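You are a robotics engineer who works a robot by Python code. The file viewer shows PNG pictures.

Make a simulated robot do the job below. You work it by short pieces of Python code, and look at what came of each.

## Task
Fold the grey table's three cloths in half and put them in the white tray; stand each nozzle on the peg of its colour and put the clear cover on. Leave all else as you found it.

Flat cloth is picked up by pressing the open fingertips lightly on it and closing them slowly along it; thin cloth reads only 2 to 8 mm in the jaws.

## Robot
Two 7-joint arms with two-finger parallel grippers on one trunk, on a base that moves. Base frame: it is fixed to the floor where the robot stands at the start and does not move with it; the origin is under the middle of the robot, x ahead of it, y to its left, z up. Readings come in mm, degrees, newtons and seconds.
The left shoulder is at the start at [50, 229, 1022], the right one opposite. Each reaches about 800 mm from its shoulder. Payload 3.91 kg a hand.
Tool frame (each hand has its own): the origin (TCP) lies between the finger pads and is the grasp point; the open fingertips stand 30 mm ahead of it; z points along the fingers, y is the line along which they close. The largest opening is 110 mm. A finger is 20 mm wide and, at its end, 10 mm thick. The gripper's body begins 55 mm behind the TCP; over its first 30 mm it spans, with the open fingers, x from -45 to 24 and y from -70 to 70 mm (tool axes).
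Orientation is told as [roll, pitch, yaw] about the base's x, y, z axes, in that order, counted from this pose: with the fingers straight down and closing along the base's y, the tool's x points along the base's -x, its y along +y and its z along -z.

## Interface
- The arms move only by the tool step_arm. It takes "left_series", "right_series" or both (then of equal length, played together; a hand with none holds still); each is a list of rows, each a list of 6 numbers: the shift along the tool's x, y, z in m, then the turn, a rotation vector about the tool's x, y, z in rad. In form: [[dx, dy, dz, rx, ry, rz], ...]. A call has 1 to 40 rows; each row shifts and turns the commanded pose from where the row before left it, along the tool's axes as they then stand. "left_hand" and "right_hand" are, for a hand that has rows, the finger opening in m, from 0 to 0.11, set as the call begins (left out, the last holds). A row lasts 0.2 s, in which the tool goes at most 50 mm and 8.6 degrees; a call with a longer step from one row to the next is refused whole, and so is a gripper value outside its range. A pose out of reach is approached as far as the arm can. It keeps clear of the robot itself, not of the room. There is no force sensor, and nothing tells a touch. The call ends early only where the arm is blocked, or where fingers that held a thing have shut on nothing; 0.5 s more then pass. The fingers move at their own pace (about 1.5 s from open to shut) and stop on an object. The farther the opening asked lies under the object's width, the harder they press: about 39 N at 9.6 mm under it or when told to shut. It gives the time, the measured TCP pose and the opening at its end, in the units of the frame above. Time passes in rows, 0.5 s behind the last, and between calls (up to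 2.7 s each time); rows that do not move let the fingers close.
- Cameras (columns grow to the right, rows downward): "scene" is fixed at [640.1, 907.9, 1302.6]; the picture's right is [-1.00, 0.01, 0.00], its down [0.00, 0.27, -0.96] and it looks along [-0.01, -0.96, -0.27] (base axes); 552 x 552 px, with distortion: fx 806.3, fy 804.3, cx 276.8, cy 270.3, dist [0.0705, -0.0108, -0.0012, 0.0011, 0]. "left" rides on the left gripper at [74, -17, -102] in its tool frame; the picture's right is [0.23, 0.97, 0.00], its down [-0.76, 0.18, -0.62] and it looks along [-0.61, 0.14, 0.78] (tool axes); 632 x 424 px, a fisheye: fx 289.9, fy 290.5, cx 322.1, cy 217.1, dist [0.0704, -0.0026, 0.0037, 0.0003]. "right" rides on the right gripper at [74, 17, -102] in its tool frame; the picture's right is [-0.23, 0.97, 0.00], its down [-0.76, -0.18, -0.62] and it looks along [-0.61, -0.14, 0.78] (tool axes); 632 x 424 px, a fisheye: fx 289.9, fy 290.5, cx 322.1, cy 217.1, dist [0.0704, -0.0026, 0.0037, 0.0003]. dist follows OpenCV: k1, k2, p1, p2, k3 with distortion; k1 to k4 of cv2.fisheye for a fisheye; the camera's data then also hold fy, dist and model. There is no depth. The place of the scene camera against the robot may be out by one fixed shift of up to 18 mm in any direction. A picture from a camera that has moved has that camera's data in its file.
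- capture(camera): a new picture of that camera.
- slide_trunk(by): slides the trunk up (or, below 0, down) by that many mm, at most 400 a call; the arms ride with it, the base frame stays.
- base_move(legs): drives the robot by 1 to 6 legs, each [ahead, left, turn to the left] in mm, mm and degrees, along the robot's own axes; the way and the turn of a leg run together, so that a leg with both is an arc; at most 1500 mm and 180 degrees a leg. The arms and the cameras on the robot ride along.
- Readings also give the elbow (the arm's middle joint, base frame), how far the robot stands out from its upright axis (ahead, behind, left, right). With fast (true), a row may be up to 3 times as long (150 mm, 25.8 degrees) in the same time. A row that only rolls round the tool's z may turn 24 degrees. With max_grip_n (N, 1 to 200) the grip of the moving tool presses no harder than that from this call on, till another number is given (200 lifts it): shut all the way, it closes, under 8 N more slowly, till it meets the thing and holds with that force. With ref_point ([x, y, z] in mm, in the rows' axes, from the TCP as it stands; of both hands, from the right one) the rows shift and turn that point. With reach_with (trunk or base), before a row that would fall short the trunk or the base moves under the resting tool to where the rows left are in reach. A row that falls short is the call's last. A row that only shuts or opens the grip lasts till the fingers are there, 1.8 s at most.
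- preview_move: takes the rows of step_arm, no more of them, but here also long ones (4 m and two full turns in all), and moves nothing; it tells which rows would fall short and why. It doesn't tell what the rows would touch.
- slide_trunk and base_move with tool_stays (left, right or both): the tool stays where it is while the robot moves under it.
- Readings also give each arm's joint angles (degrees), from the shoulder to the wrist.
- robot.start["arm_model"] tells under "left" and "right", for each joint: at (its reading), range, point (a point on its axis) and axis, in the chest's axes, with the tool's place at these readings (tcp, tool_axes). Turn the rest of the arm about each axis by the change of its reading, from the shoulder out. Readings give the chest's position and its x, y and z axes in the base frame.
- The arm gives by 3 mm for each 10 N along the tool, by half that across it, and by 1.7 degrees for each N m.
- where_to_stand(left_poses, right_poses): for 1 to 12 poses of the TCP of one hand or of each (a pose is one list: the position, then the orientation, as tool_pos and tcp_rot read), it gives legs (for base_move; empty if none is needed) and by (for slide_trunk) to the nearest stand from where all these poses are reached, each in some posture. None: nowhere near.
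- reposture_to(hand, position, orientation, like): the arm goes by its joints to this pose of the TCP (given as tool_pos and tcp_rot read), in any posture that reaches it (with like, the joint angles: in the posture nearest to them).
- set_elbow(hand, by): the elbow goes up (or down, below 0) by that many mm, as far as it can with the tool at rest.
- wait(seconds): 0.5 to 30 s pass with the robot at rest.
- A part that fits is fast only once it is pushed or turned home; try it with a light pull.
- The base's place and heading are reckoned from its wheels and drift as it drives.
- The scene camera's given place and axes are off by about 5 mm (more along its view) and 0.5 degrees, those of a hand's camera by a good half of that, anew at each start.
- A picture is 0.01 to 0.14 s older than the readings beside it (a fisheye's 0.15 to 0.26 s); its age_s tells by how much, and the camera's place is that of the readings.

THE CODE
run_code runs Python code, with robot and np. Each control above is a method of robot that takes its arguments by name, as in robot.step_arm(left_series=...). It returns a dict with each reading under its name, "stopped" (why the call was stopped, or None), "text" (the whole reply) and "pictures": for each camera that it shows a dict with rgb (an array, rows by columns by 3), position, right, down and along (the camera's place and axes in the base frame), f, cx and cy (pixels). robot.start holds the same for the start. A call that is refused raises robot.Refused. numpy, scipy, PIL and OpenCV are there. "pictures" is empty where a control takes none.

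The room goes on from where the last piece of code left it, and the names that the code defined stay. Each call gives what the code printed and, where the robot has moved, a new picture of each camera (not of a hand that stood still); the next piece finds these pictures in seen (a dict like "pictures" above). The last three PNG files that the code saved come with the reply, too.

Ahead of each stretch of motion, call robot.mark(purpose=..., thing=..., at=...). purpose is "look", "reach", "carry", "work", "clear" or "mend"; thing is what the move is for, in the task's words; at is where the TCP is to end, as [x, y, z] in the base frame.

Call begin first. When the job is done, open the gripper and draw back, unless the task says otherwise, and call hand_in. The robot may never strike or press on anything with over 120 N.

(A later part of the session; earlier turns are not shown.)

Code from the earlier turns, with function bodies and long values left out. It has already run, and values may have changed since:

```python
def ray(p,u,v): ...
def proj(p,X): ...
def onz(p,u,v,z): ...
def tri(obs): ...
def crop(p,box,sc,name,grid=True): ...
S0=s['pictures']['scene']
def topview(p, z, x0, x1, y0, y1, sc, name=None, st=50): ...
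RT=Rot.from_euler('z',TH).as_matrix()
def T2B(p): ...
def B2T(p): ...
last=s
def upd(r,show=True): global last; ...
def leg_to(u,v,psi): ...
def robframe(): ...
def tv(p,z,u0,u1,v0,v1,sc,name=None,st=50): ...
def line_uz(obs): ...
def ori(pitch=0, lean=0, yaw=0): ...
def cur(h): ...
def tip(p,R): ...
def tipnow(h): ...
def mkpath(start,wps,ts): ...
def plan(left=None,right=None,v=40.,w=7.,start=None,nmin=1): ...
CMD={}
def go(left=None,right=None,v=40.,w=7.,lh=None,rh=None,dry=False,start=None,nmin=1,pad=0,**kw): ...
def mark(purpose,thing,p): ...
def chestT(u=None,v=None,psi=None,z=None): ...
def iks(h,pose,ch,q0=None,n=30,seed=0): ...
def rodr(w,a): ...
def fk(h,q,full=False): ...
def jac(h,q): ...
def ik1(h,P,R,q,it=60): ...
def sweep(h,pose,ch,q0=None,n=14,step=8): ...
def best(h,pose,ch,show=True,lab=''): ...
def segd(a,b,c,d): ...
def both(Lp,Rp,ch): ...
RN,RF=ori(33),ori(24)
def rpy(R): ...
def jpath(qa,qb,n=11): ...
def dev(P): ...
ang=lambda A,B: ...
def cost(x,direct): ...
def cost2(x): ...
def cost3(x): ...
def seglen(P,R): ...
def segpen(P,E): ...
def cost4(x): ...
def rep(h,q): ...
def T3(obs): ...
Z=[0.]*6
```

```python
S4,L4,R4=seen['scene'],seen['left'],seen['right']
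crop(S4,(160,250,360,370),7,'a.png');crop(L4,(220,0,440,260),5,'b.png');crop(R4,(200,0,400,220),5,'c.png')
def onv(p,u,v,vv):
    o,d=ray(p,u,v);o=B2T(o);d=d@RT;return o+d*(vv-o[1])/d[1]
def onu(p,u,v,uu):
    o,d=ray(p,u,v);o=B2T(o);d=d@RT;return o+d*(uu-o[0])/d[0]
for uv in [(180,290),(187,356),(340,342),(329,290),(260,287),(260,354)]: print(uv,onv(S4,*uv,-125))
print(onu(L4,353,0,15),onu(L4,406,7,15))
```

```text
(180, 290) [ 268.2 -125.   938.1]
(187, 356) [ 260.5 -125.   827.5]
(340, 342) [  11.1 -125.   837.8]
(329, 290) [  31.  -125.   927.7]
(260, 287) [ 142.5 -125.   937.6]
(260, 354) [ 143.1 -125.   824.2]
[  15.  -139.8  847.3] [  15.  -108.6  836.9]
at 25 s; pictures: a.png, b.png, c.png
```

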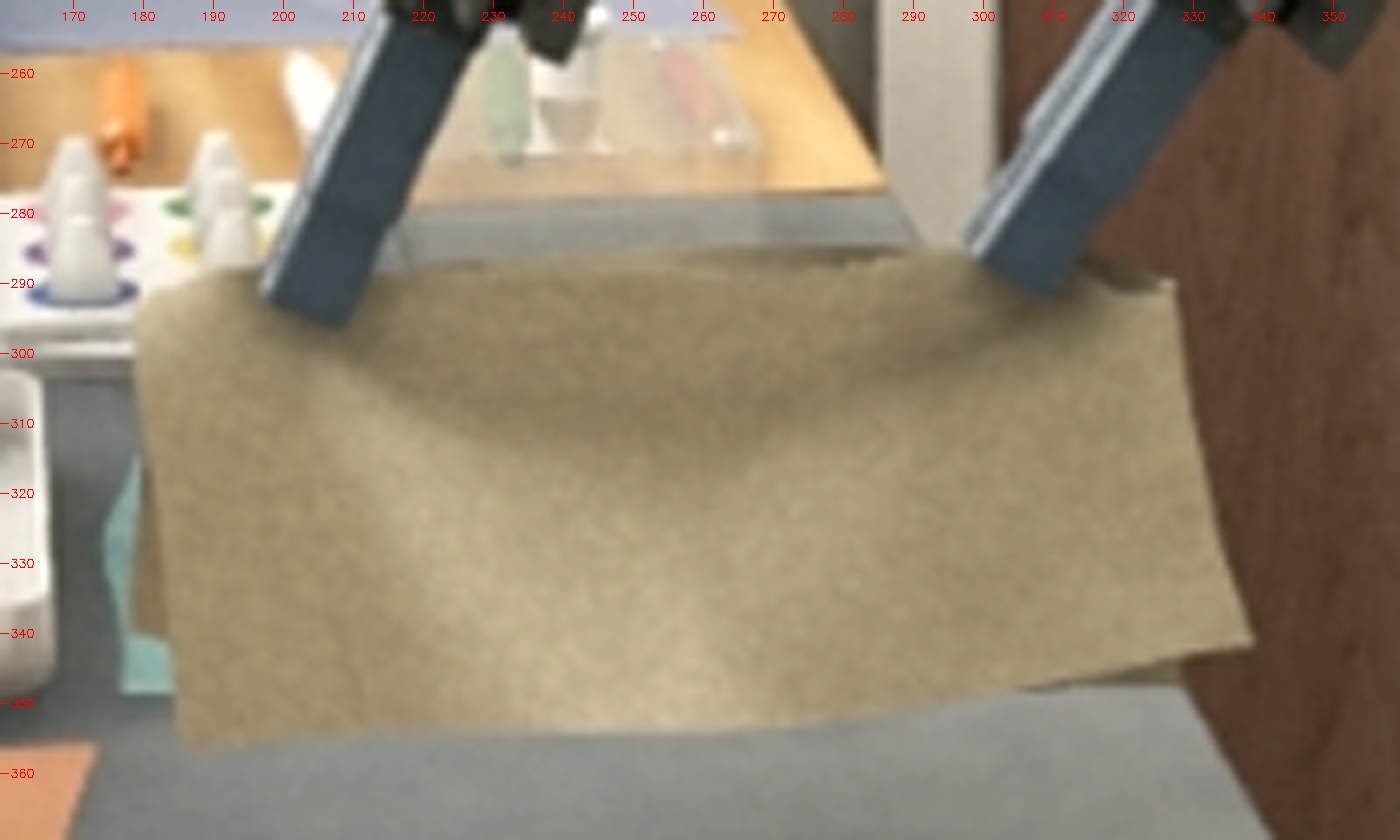

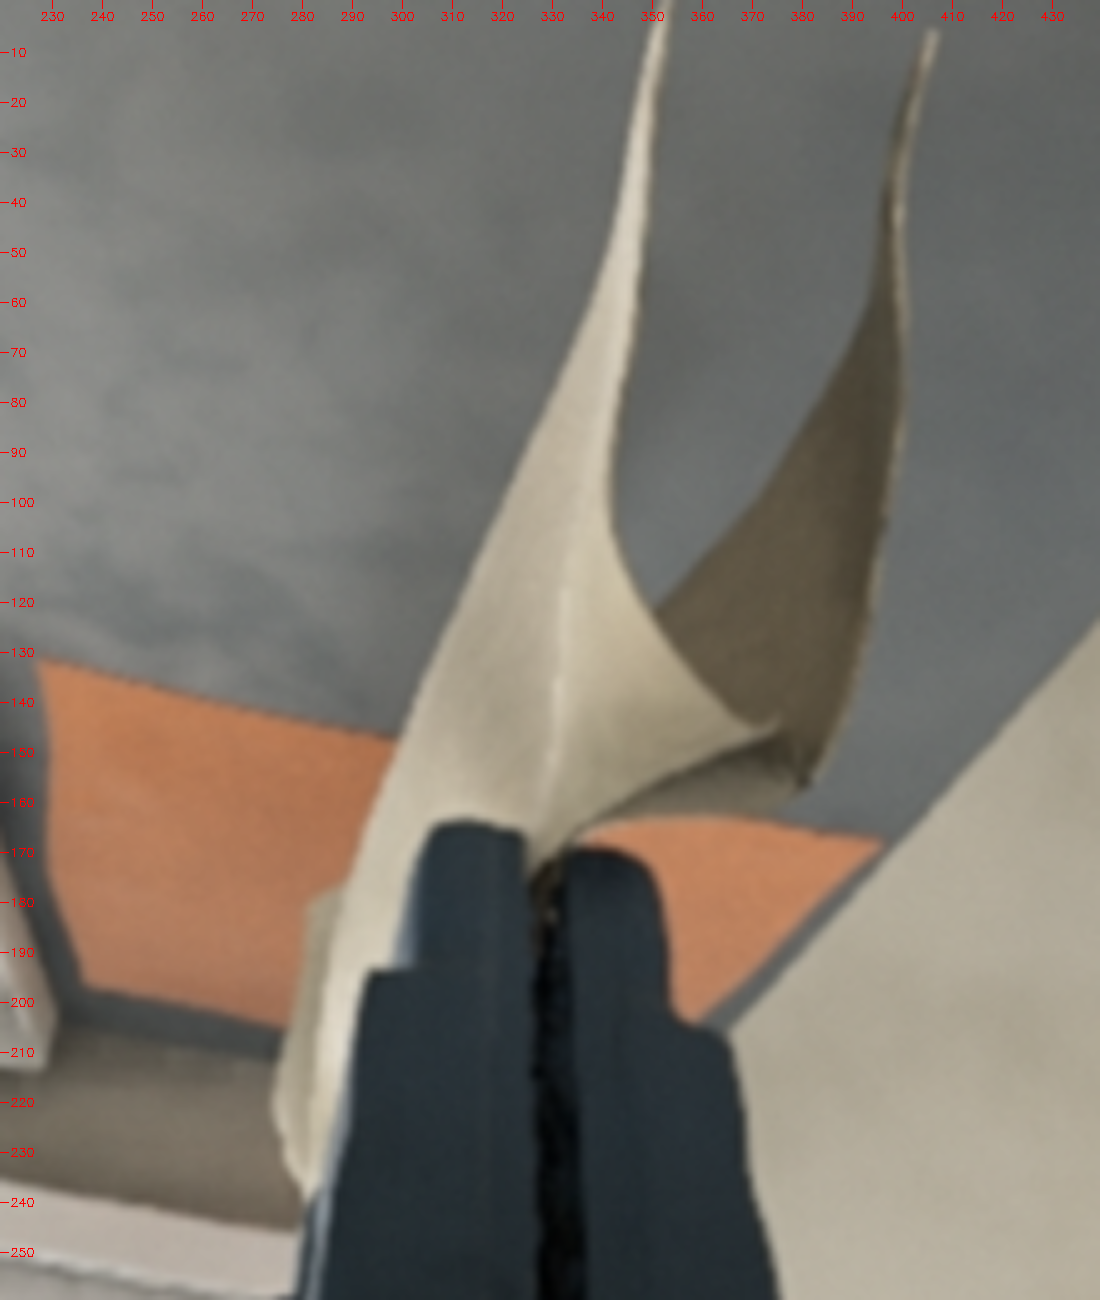

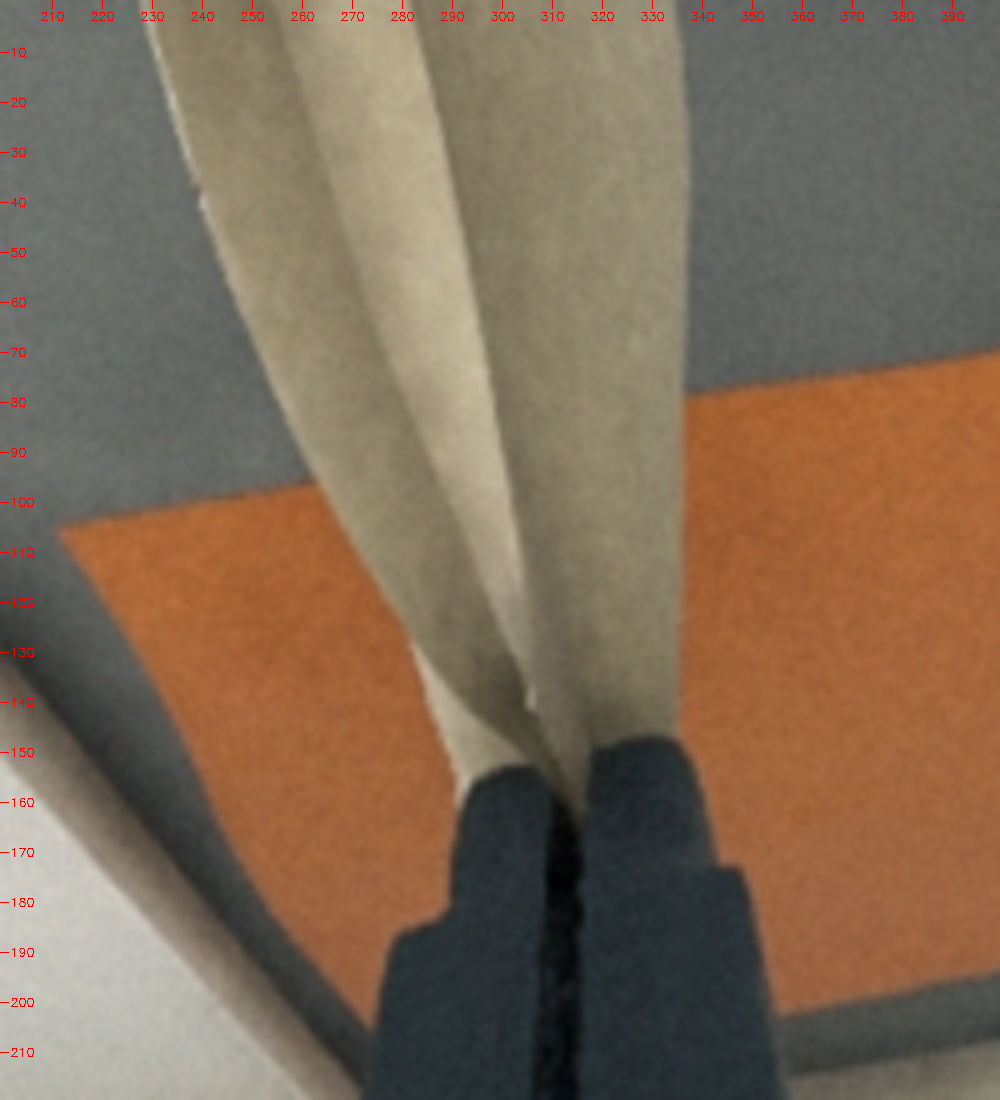

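```python
lg=leg_to(-162,-400,20);print(lg)
mark('carry','cream cloth',[400,-230,957])
r=upd(robot.base_move(legs=[lg]))
```

```text
[144.21885718350697, -90.09853652772081, -6.200000000000003]
t 26.7 stopped None base [400.2, -631.1, 28.0] chest [396.1, -632.8, 1022.7]
  left T [ 240.2 -204.8  955.9] rot [-0.1, -32.9, 1.6] w 2.1 q [112.6, 34.9, -96.2, 118.9, -99.2, 70.0, -117.9] elb [ -17.1   65.1 1123. ]
  right T [ 401.7 -223.7  957.1] rot [-0.1, -23.8, 2.1] w 2.1 q [105.3, 4.6, -94.2, 63.1, -98.8, 91.8, -96.9] elb [ 246.2 -504.2 1102.9]
at 27 s; pictures: scene, right, left
```

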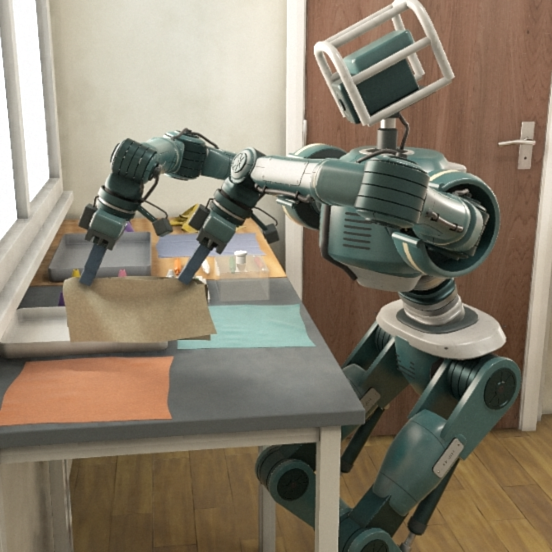

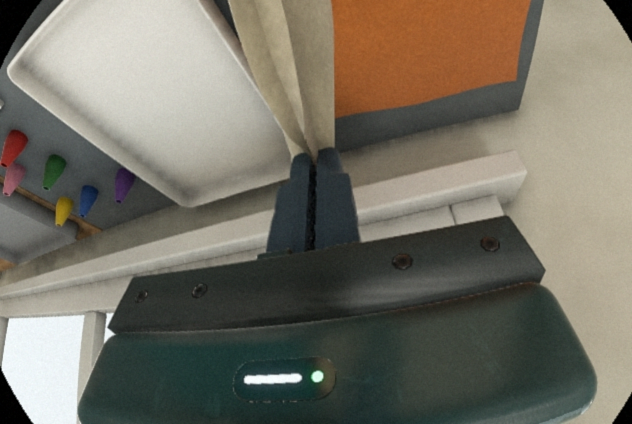

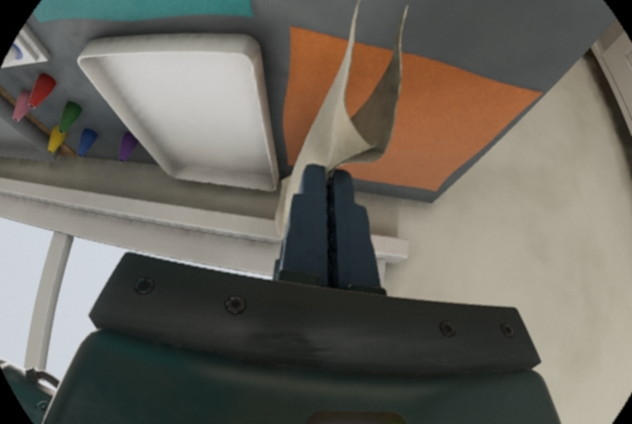

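```python
S5,L5,R5=seen['scene'],seen['left'],seen['right']
tv(L5,810,200,640,-560,-100,2,'a.png');tv(R5,810,200,640,-560,-100,2,'b.png')
print('sill low',line_uz([(S0,73,197),(S0,17,308),(L5,0,193),(L5,270,243),(L5,408,238),(R5,518,151),(R5,200,229),(R5,0,288)]))
crop(R5,(0,100,320,330),4,'c.png')
```

```text
sill low (array([522.5, 891.8]), array([ 12.2,   6.3,  18. ,  19.3, -16. , -14.6, -14.4,  -7.1]))
at 27 s; pictures: a.png, b.png, c.png
```

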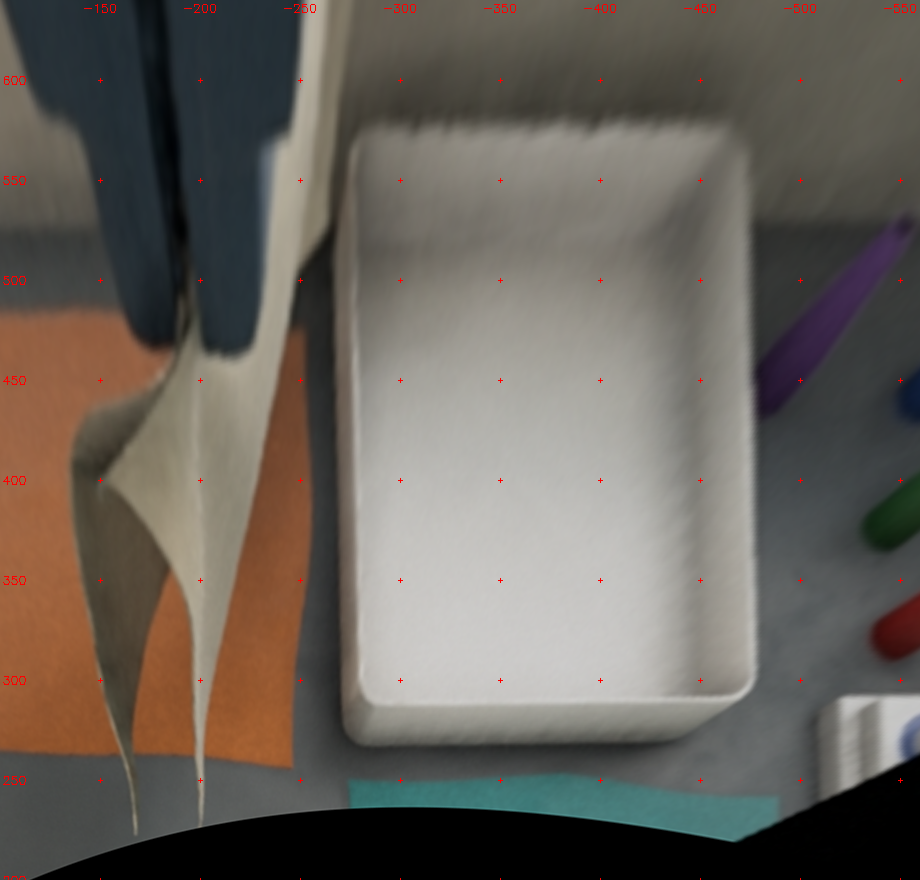

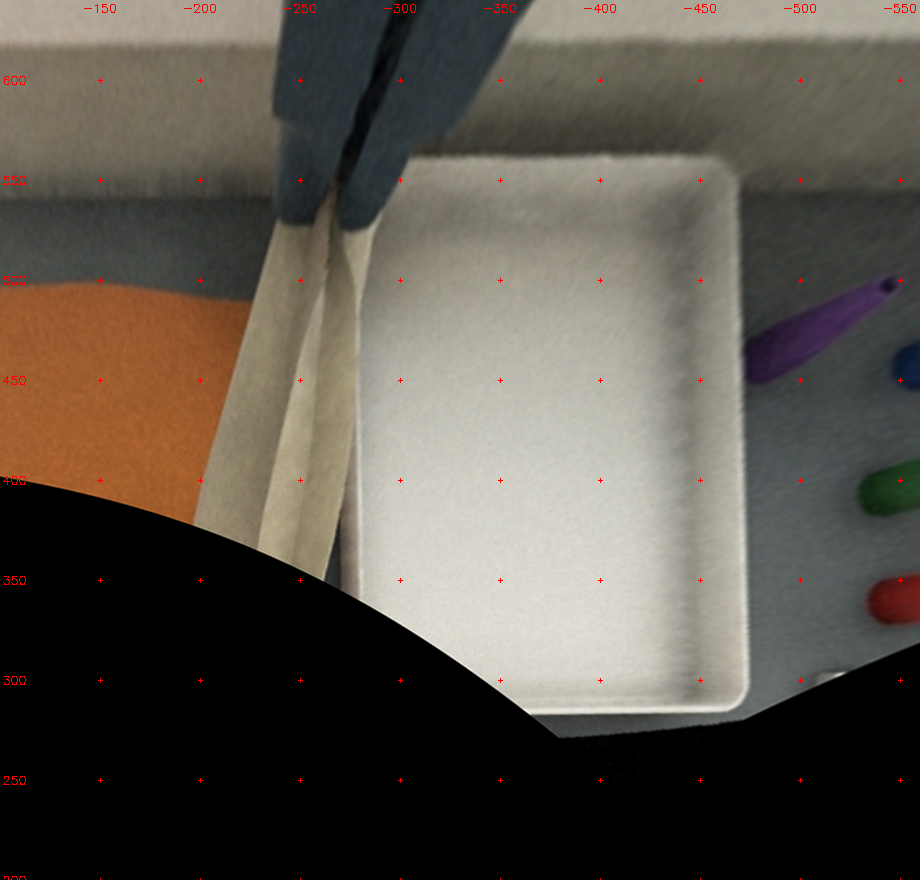

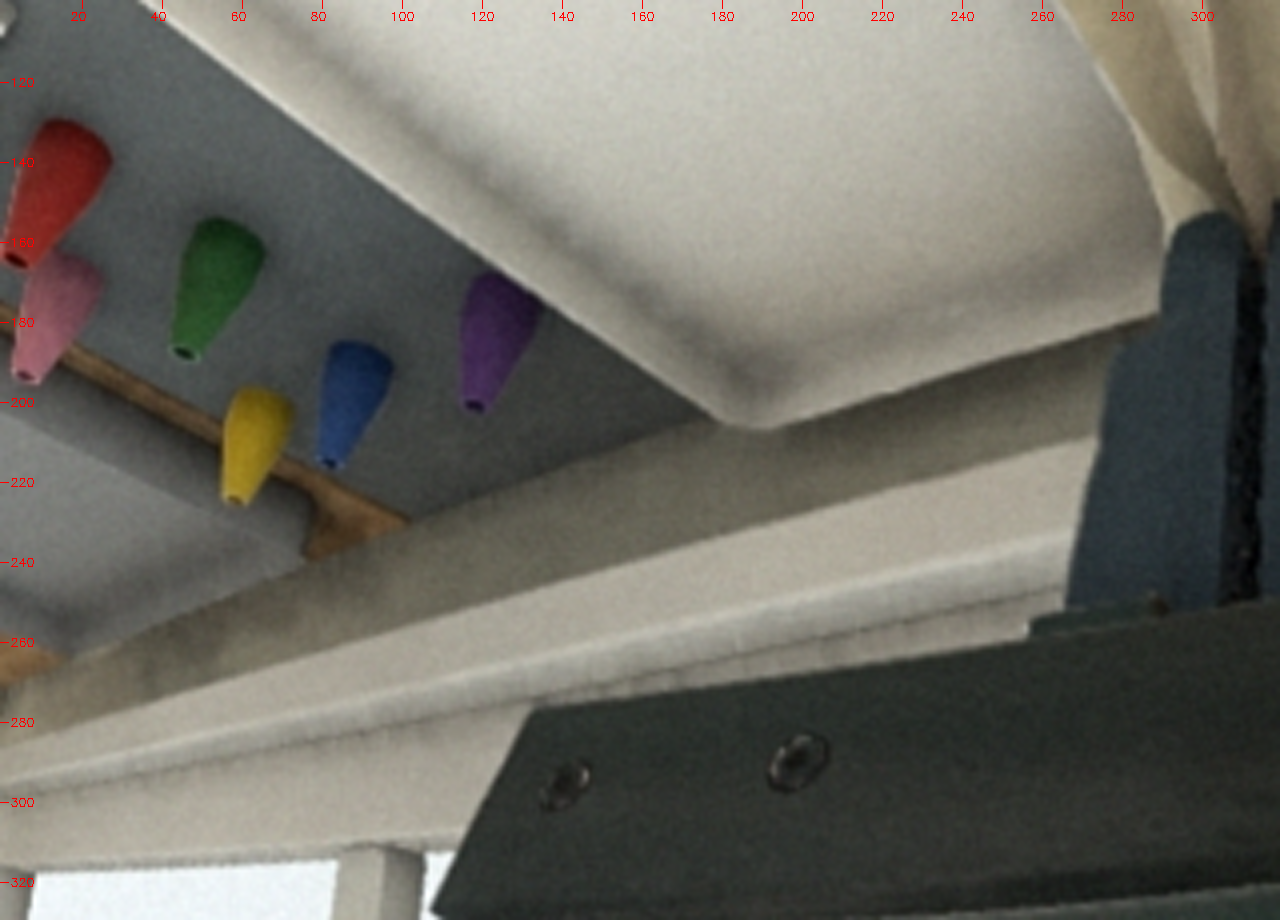

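```python
PICS=[]
def keep():
    for h in('left','right'):
        if h in last['pictures']: PICS.append((h,last['pictures'][h],cur(h),last[h+'_gripper_width'],tuple(last['robot x, y, heading'])))
keep()
def two(uc,v,z,lean,pn=33,pf=24,dn=-74,df=84): return tip([uc+dn,v,z],ori(pn,lean)),tip([uc+df,v,z],ori(pf,lean))
def go2(ws,check=True,**kw):
    Lw=[w[0] for w in ws];Rw=[w[1] for w in ws]
    if check:
        rows,_=plan(Lw,Rw,kw.get('v',40.),kw.get('w',7.),kw.get('start'));t=robot.preview_move(**rows)['text']
        if 'every row' not in t: print(t);return None
    r=go(Lw,Rw,**kw);keep();return r
ws=[two(405,-370,934,6),two(419,-443,920,10)]
rows,_=plan([w[0] for w in ws+[two(424,-324,795,20)]],[w[1] for w in ws+[two(424,-324,795,20)]]);print(robot.preview_move(**rows)['text'])
mark('carry','cream cloth',two(424,-324,795,20)[1][0])
go2(ws,v=28)
```

```text
every row is in reach
t 30.8 stopped None base [398.3, -631.1, 28.0] chest [396.5, -632.8, 1022.7]
  left T [ 329.6 -438.8  944.4] rot [-12.1, -32.4, 14.6] w 2.1 q [107.1, -9.0, -93.1, 81.2, -102.0, 68.2, -100.9] elb [ 102.8 -136.6 1111. ]
  right T [ 490.7 -438.8  947.7] rot [-10.9, -23.6, 12.3] w 2.1 q [106.5, 34.6, -98.8, 77.8, -102.6, 90.5, -120.5] elb [ 257.8 -664.5 1095.8]
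   err left [ 1.  -0.2 -0.4] [-0.2  0.   0. ] tip [ 346.  -443.3  919.6]
   err right [-0.1 -0.5  0.7] [ 0.   0.  -0.1] tip [ 502.9 -443.5  920.7]
at 31 s; pictures: scene, right, left
```

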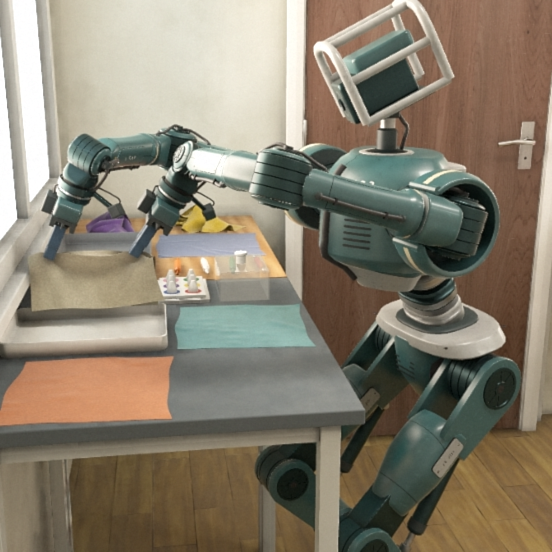

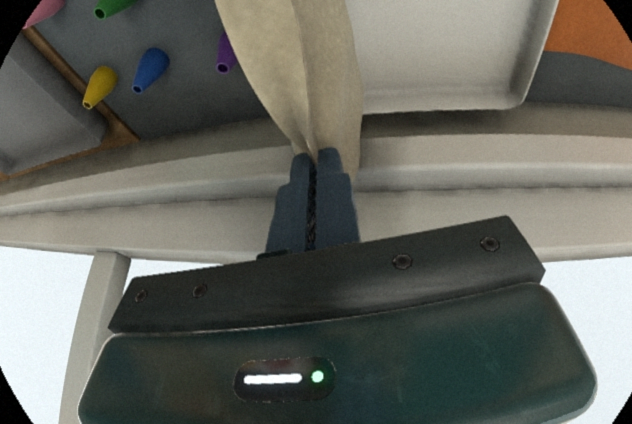

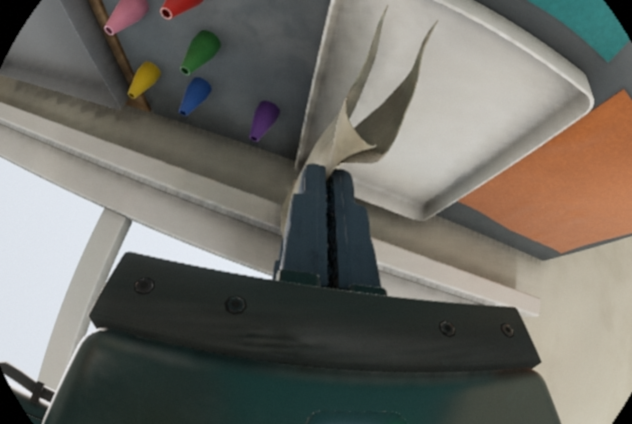

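```python
ws=[two(423,-441,895,11),two(425,-402,880,13),two(426,-363,854,16),two(426,-336,822,18),two(426,-324,796,20)]
go2(ws,v=16,start=dict(CMD))
crop(last['pictures']['scene'],(0,240,220,380),6,'a.png')
```

```text
t 34.6 stopped None base [398.3, -631.1, 28.0] chest [396.4, -632.8, 1022.6]
  left T [ 336.1 -315.   819.8] rot [-23.4, -30.9, 20.4] w 2.1 q [92.8, 14.3, -102.9, 95.9, -115.9, 47.8, -99.7] elb [  75.   -12.6 1033.1]
  right T [ 497.9 -315.3  821.8] rot [-21.6, -22.6, 16.5] w 2.1 q [92.3, 5.3, -105.2, 47.3, -108.6, 85.9, -119.9] elb [ 257.  -504.8 1030. ]
   err left [0.5 0.3 0.2] [ 0.1 -0.1 -0.1] tip [ 352.5 -323.6  796.2]
   err right [ 0.1 -0.6  0. ] [ 0.1 -0.1 -0.1] tip [ 510.1 -324.6  796. ]
Traceback (most recent call last):
  File "code33", line 4, in <module>
    crop(last['pictures']['scene'],(0,240,220,380),6,'a.png')
         ~~~~~~~~~~~~~~~~^^^^^^^^^
KeyError: 'scene'
at 35 s; pictures: scene, right, left
```

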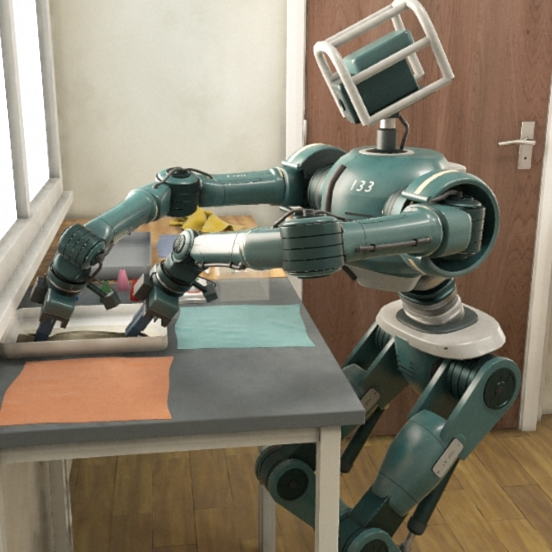

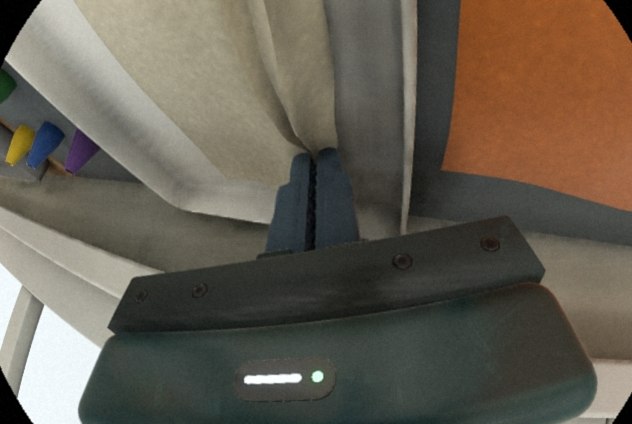

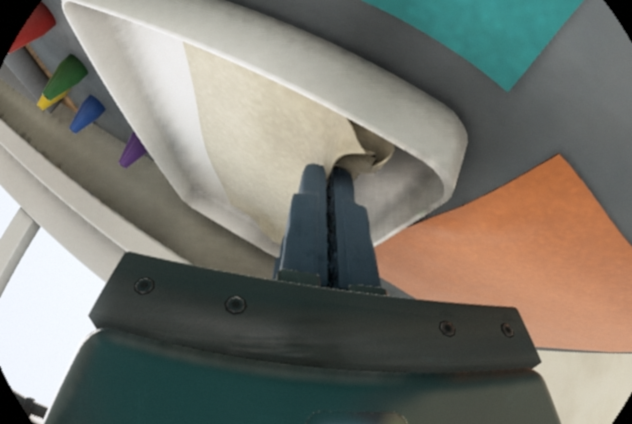

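```python
def keep():
    pass
def snap(hs=('left','right')):
    out={}
    for h in hs:
        p=robot.capture(camera=h)['pictures'][h];out[h]=p
        PICS.append((h,p,cur(h),last[h+'_gripper_width'],tuple(last['robot x, y, heading'])))
    return out
L6,R6=seen['left'],seen['right']
tv(L6,786,260,600,-500,-240,3,'a.png');tv(R6,786,260,600,-500,-240,3,'b.png');crop(seen['scene'],(0,270,220,380),6,'c.png')
```

```text
at 35 s; pictures: a.png, b.png, c.png
```

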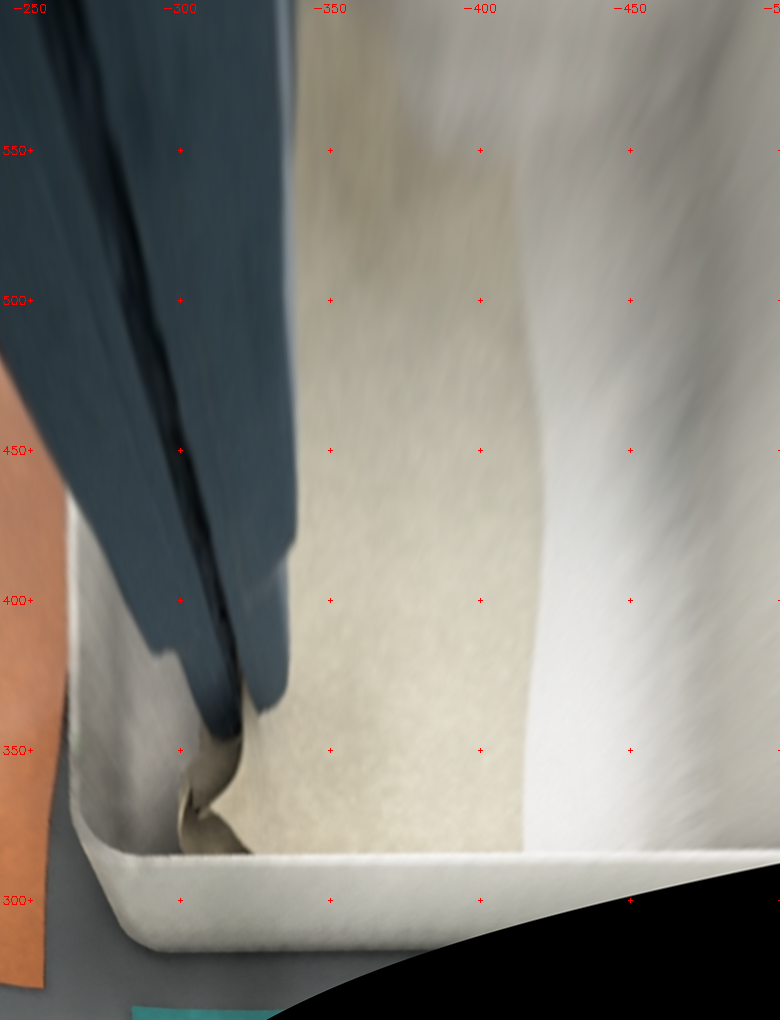

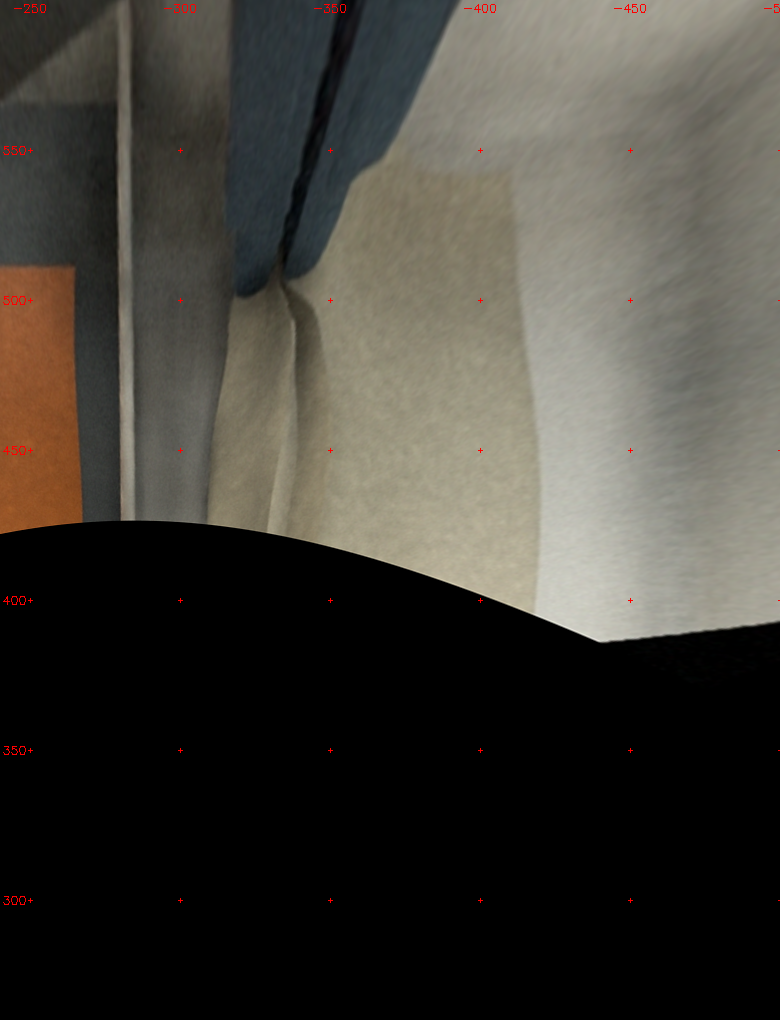

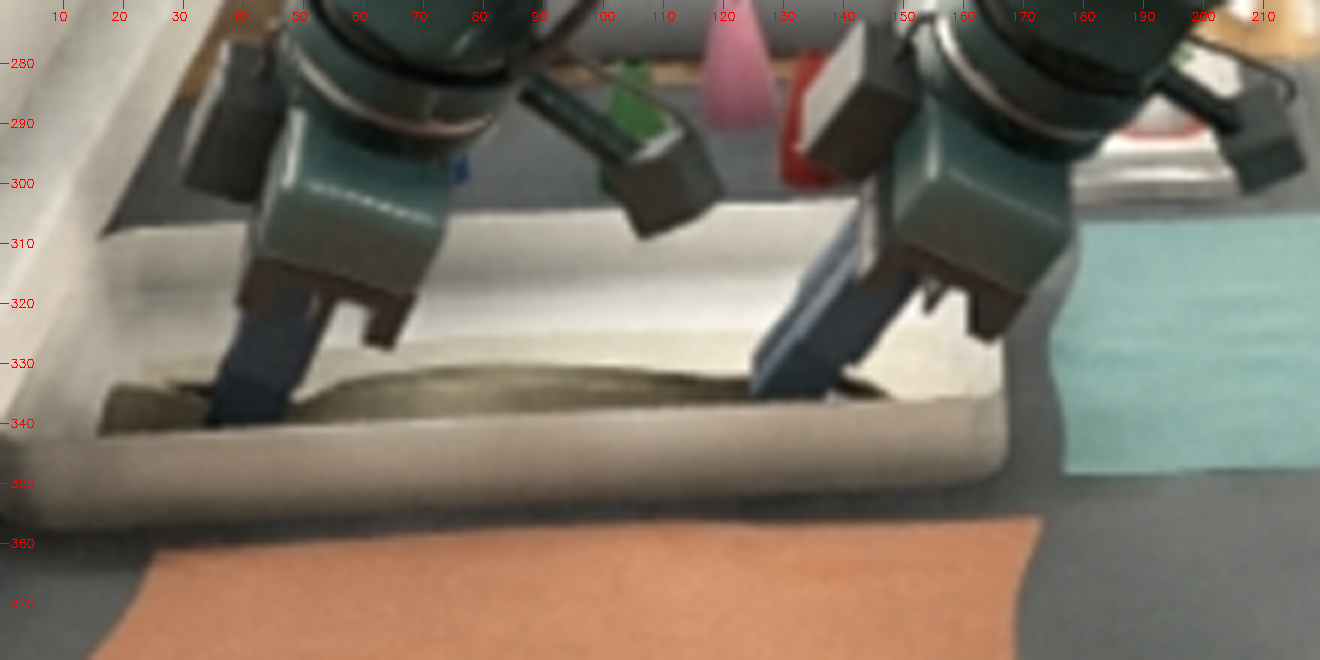

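```python
mark('clear','cream cloth',two(405,-240,890,4)[1][0])
r=upd(robot.step_arm(left_series=[Z],right_series=[Z],left_hand=.02,right_hand=.02),False)
go2([two(418,-314,835,18),two(402,-245,885,4)],v=28,start=dict(CMD))
```

```text
t 37.1 stopped None base [398.3, -631.1, 28.0] chest [396.5, -632.8, 1022.6]
  left T [ 311.7 -242.7  911. ] rot [-4.9, -32.9, 10.6] w 20.0 q [107.3, 21.6, -101.2, 103.7, -104.7, 63.7, -110.3] elb [  40.5   15.4 1107.2]
  right T [ 473.6 -243.5  913.1] rot [-4.4, -23.8, 9.7] w 20.0 q [99.3, 2.8, -96.0, 47.6, -102.6, 85.3, -115.9] elb [ 250.  -492.7 1071. ]
   err left [0.1 0.5 0.9] [-0.1  0.  -0.1] tip [ 328.1 -244.6  885.9]
   err right [-0.2 -0.4  0.8] [-0.   0.1 -0.1] tip [ 485.8 -245.4  885.7]
at 37 s; pictures: scene, right, left
```

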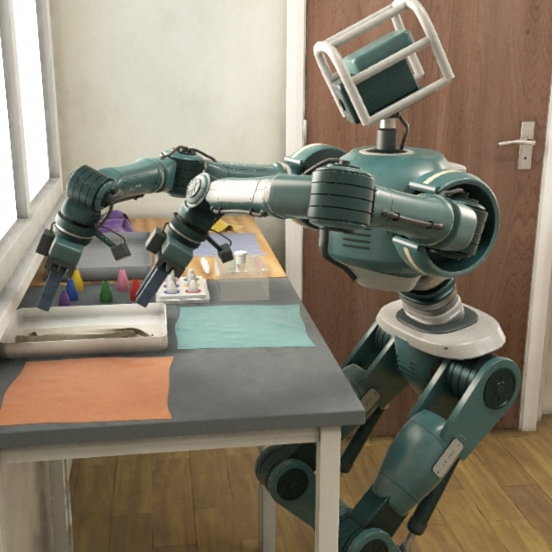

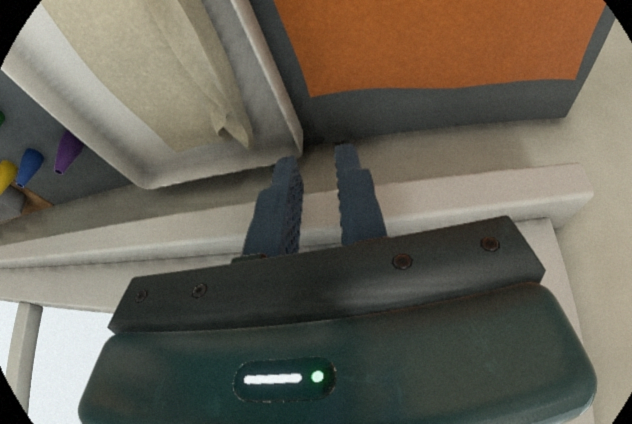

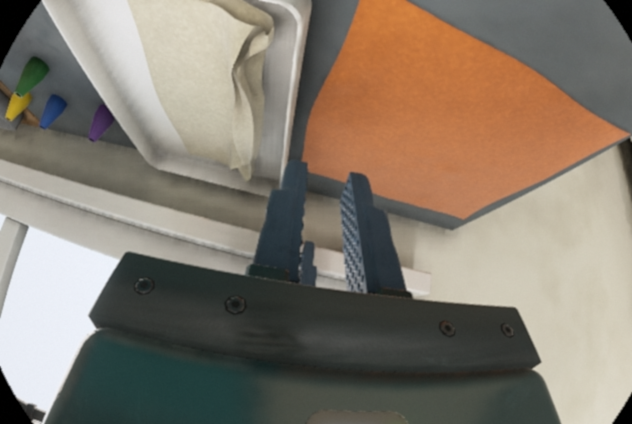

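```python
L7,R7=seen['left'],seen['right']
tv(L7,787,260,600,-500,0,2.6,'a.png');tv(R7,787,260,600,-500,0,2.6,'b.png');crop(L7,(100,0,340,200),5,'c.png')
```

```text
at 37 s; pictures: a.png, b.png, c.png
```

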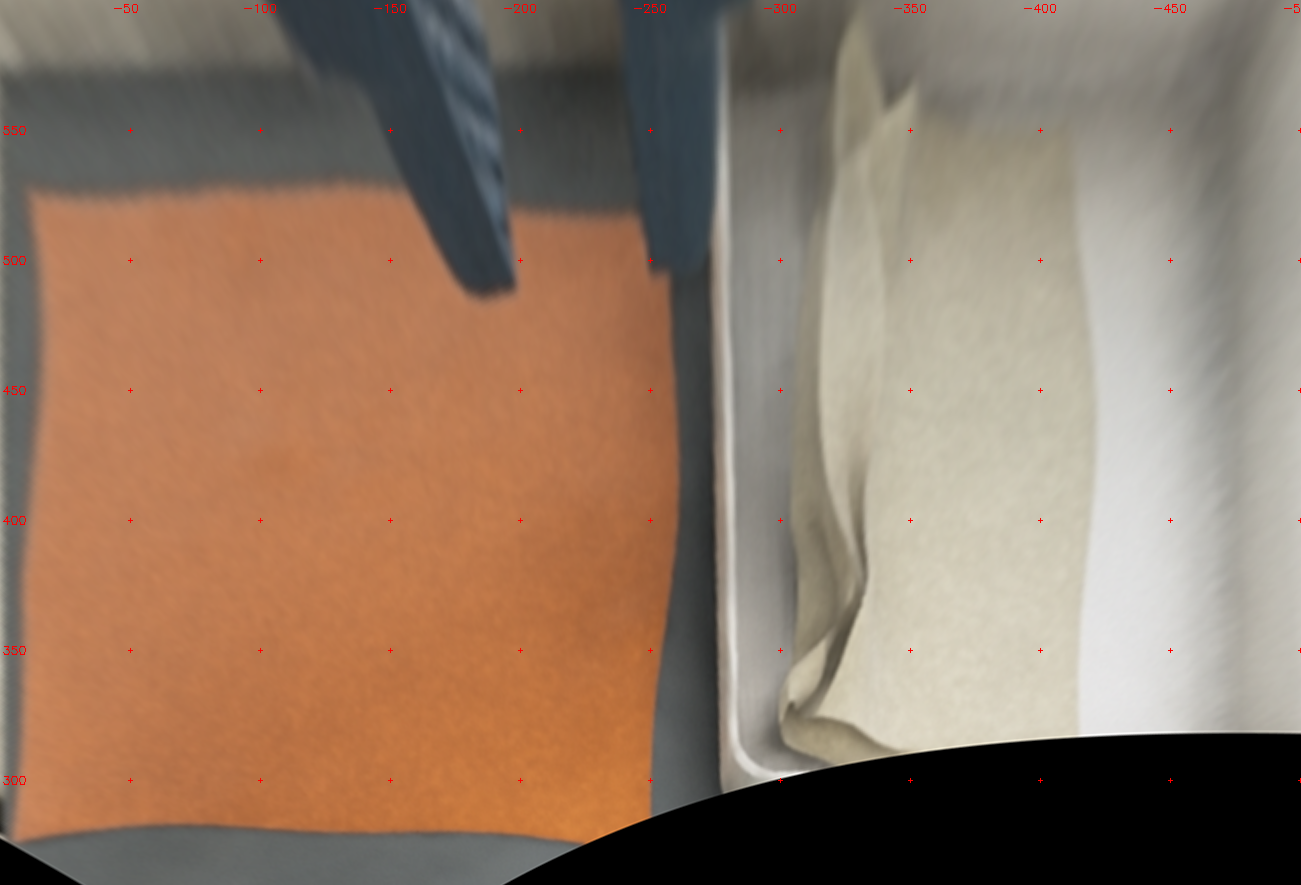

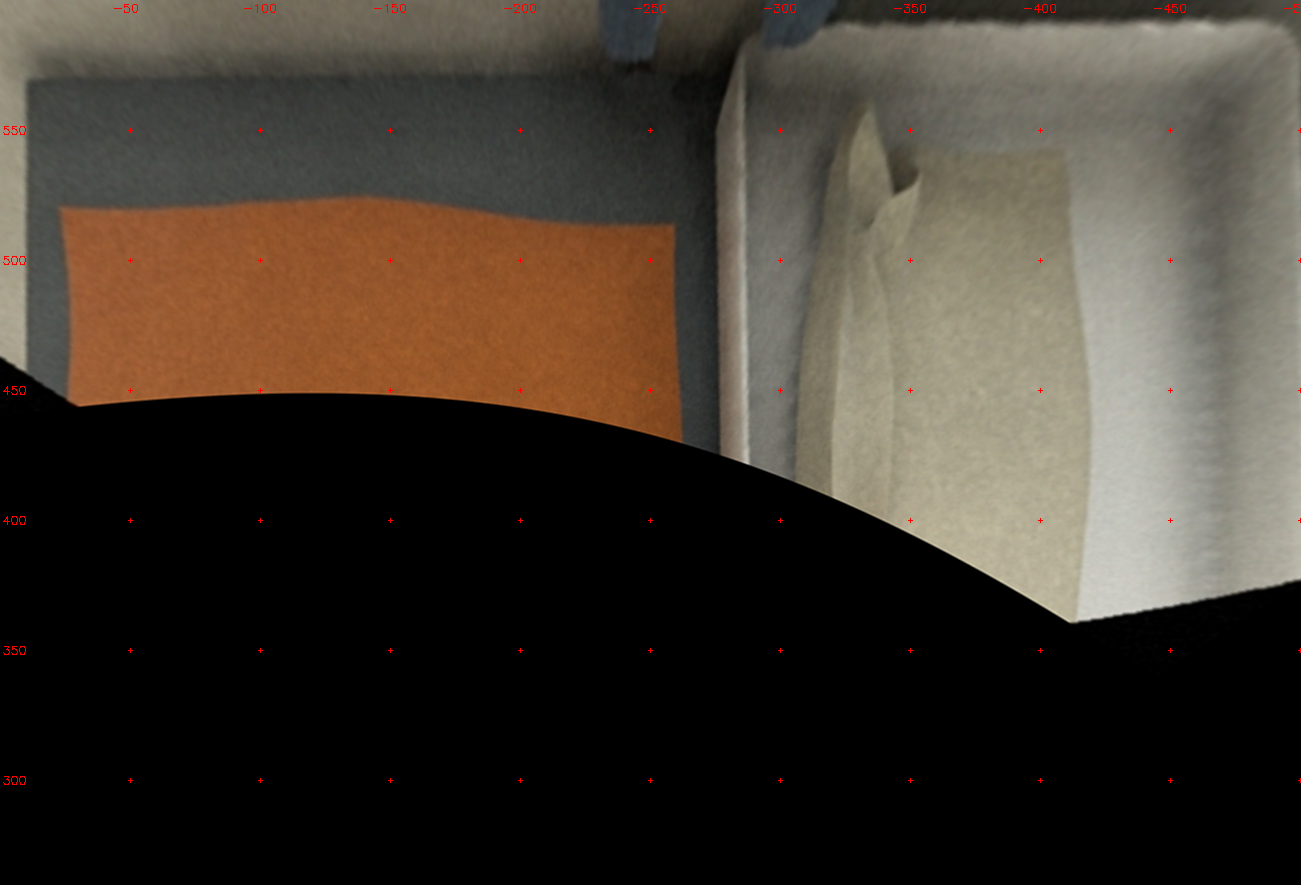

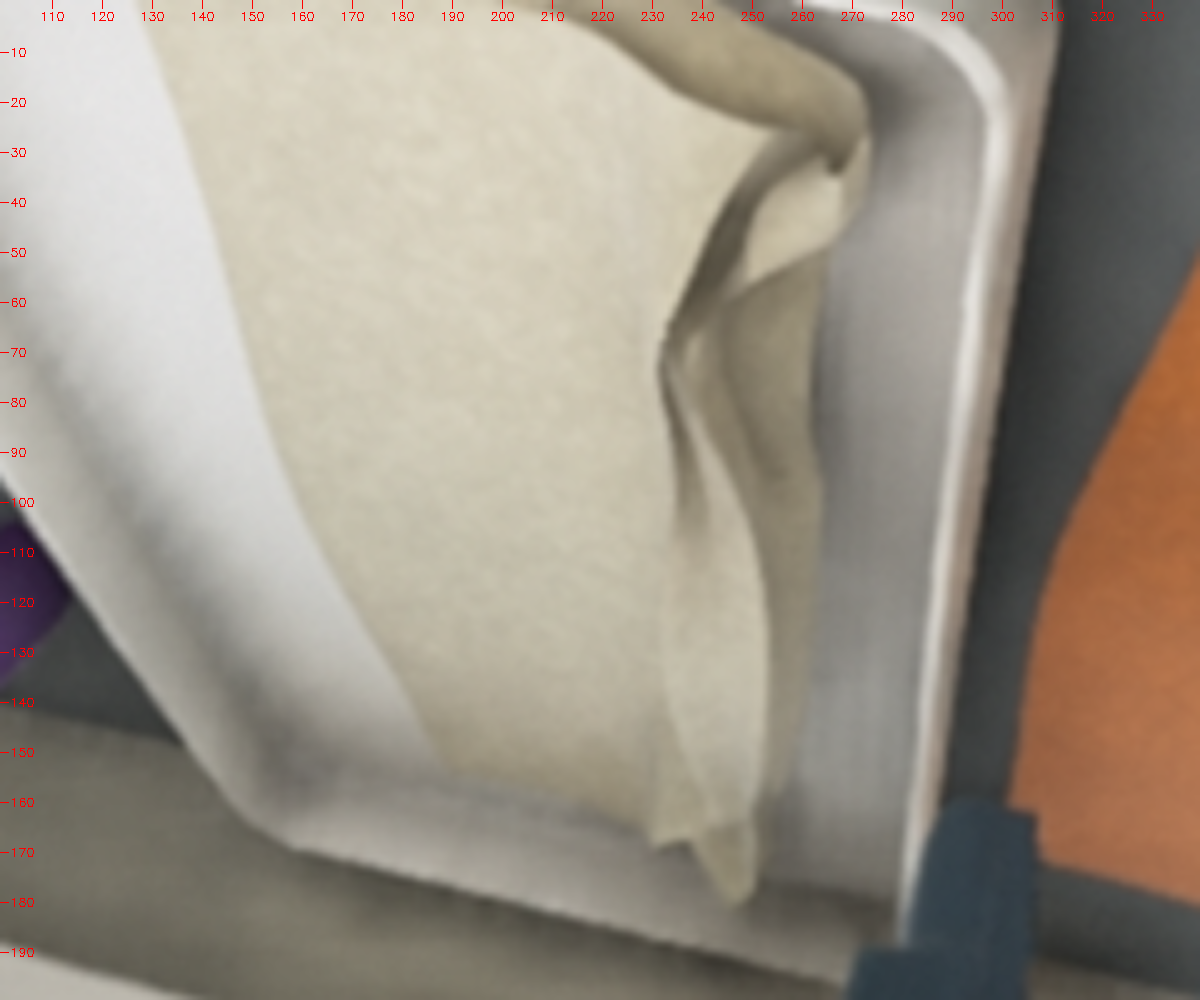

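```python
ch=chestT(-168,-368,29);print(both(*two(398,-136,783,0,dn=-78,df=80),ch))
mark('reach','orange cloth',[466,-140,812])
r=upd(robot.base_move(legs=[leg_to(-166,-372,28.5)]))
```

```text
{'q2L': 19, 'q2R': 7, 'q4R': 48, 'm': 30, 'd': 158}
t 40.0 stopped stopped in leg 1: the robot was blocked (the scanner: something stands in the base's way); the commanded pose is now the measured one base [387.8, -618.5, 32.4] chest [391.5, -618.2, 1022.8]
  left T [ 295.7 -191.8  910.5] rot [-5.0, -32.9, 15.1] w 20.0 q [107.2, 21.6, -101.2, 103.6, -104.7, 63.7, -110.3] elb [   5.2   44.6 1107.1]
  right T [ 456.8 -179.8  912.9] rot [-4.4, -23.8, 14.1] w 20.0 q [99.3, 2.7, -96.0, 47.5, -102.6, 85.3, -115.9] elb [ 252.6 -445.4 1070.9]
at 40 s; pictures: scene, right, left
```

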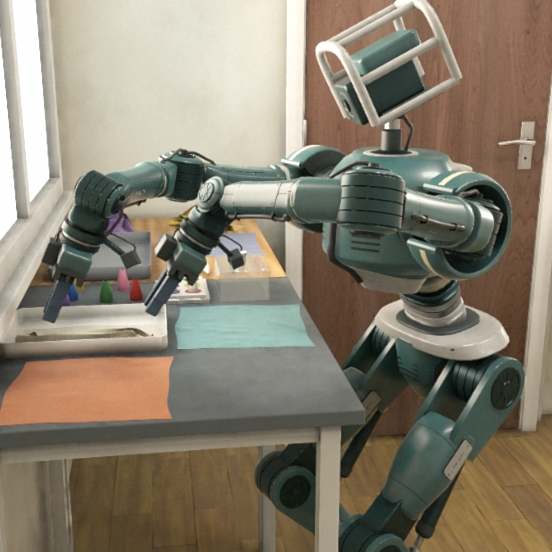

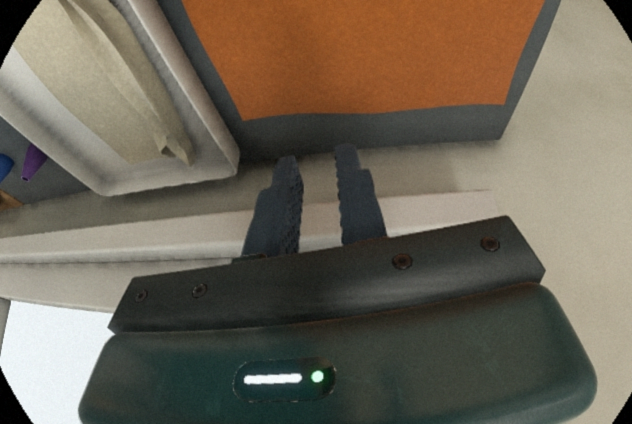

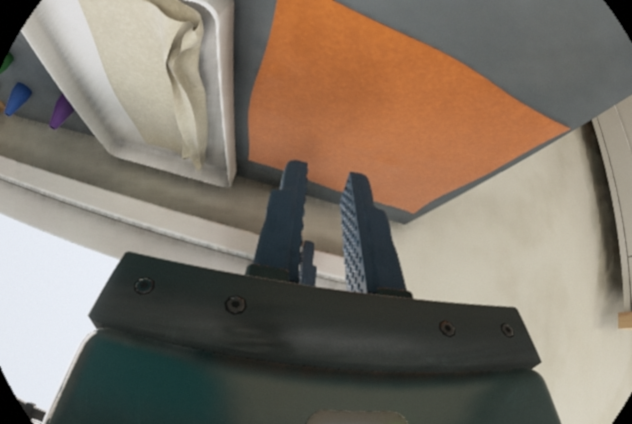

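```python
L8,R8=seen['left'],seen['right']
tv(L8,782,250,580,-300,30,2.6,'a.png');tv(R8,780,250,580,-300,30,2.6,'b.png')
print(B2T(last['chest position']))
for pf,pn in((24,33),(28,36),(32,40)):
    w=two(398,-138,783,0,pn,pf,-76,78);print(pf,both(*w,chestT()));go([w[0]],[w[1]],dry=True)
```

```text
[-165.1 -388.  1022.8]
24 {'q2L': 28, 'q2R': -9, 'q4R': 27, 'm': 14, 'd': 146}
5 rows every row is in reach
28 {'q2L': 27, 'q2R': -6, 'q4R': 35, 'm': 17, 'd': 145}
5 rows every row is in reach
32 {'q2L': 29, 'q2R': -4, 'q4R': 41, 'm': 19, 'd': 143}
5 rows every row is in reach
at 40 s; pictures: scene, a.png, b.png
```

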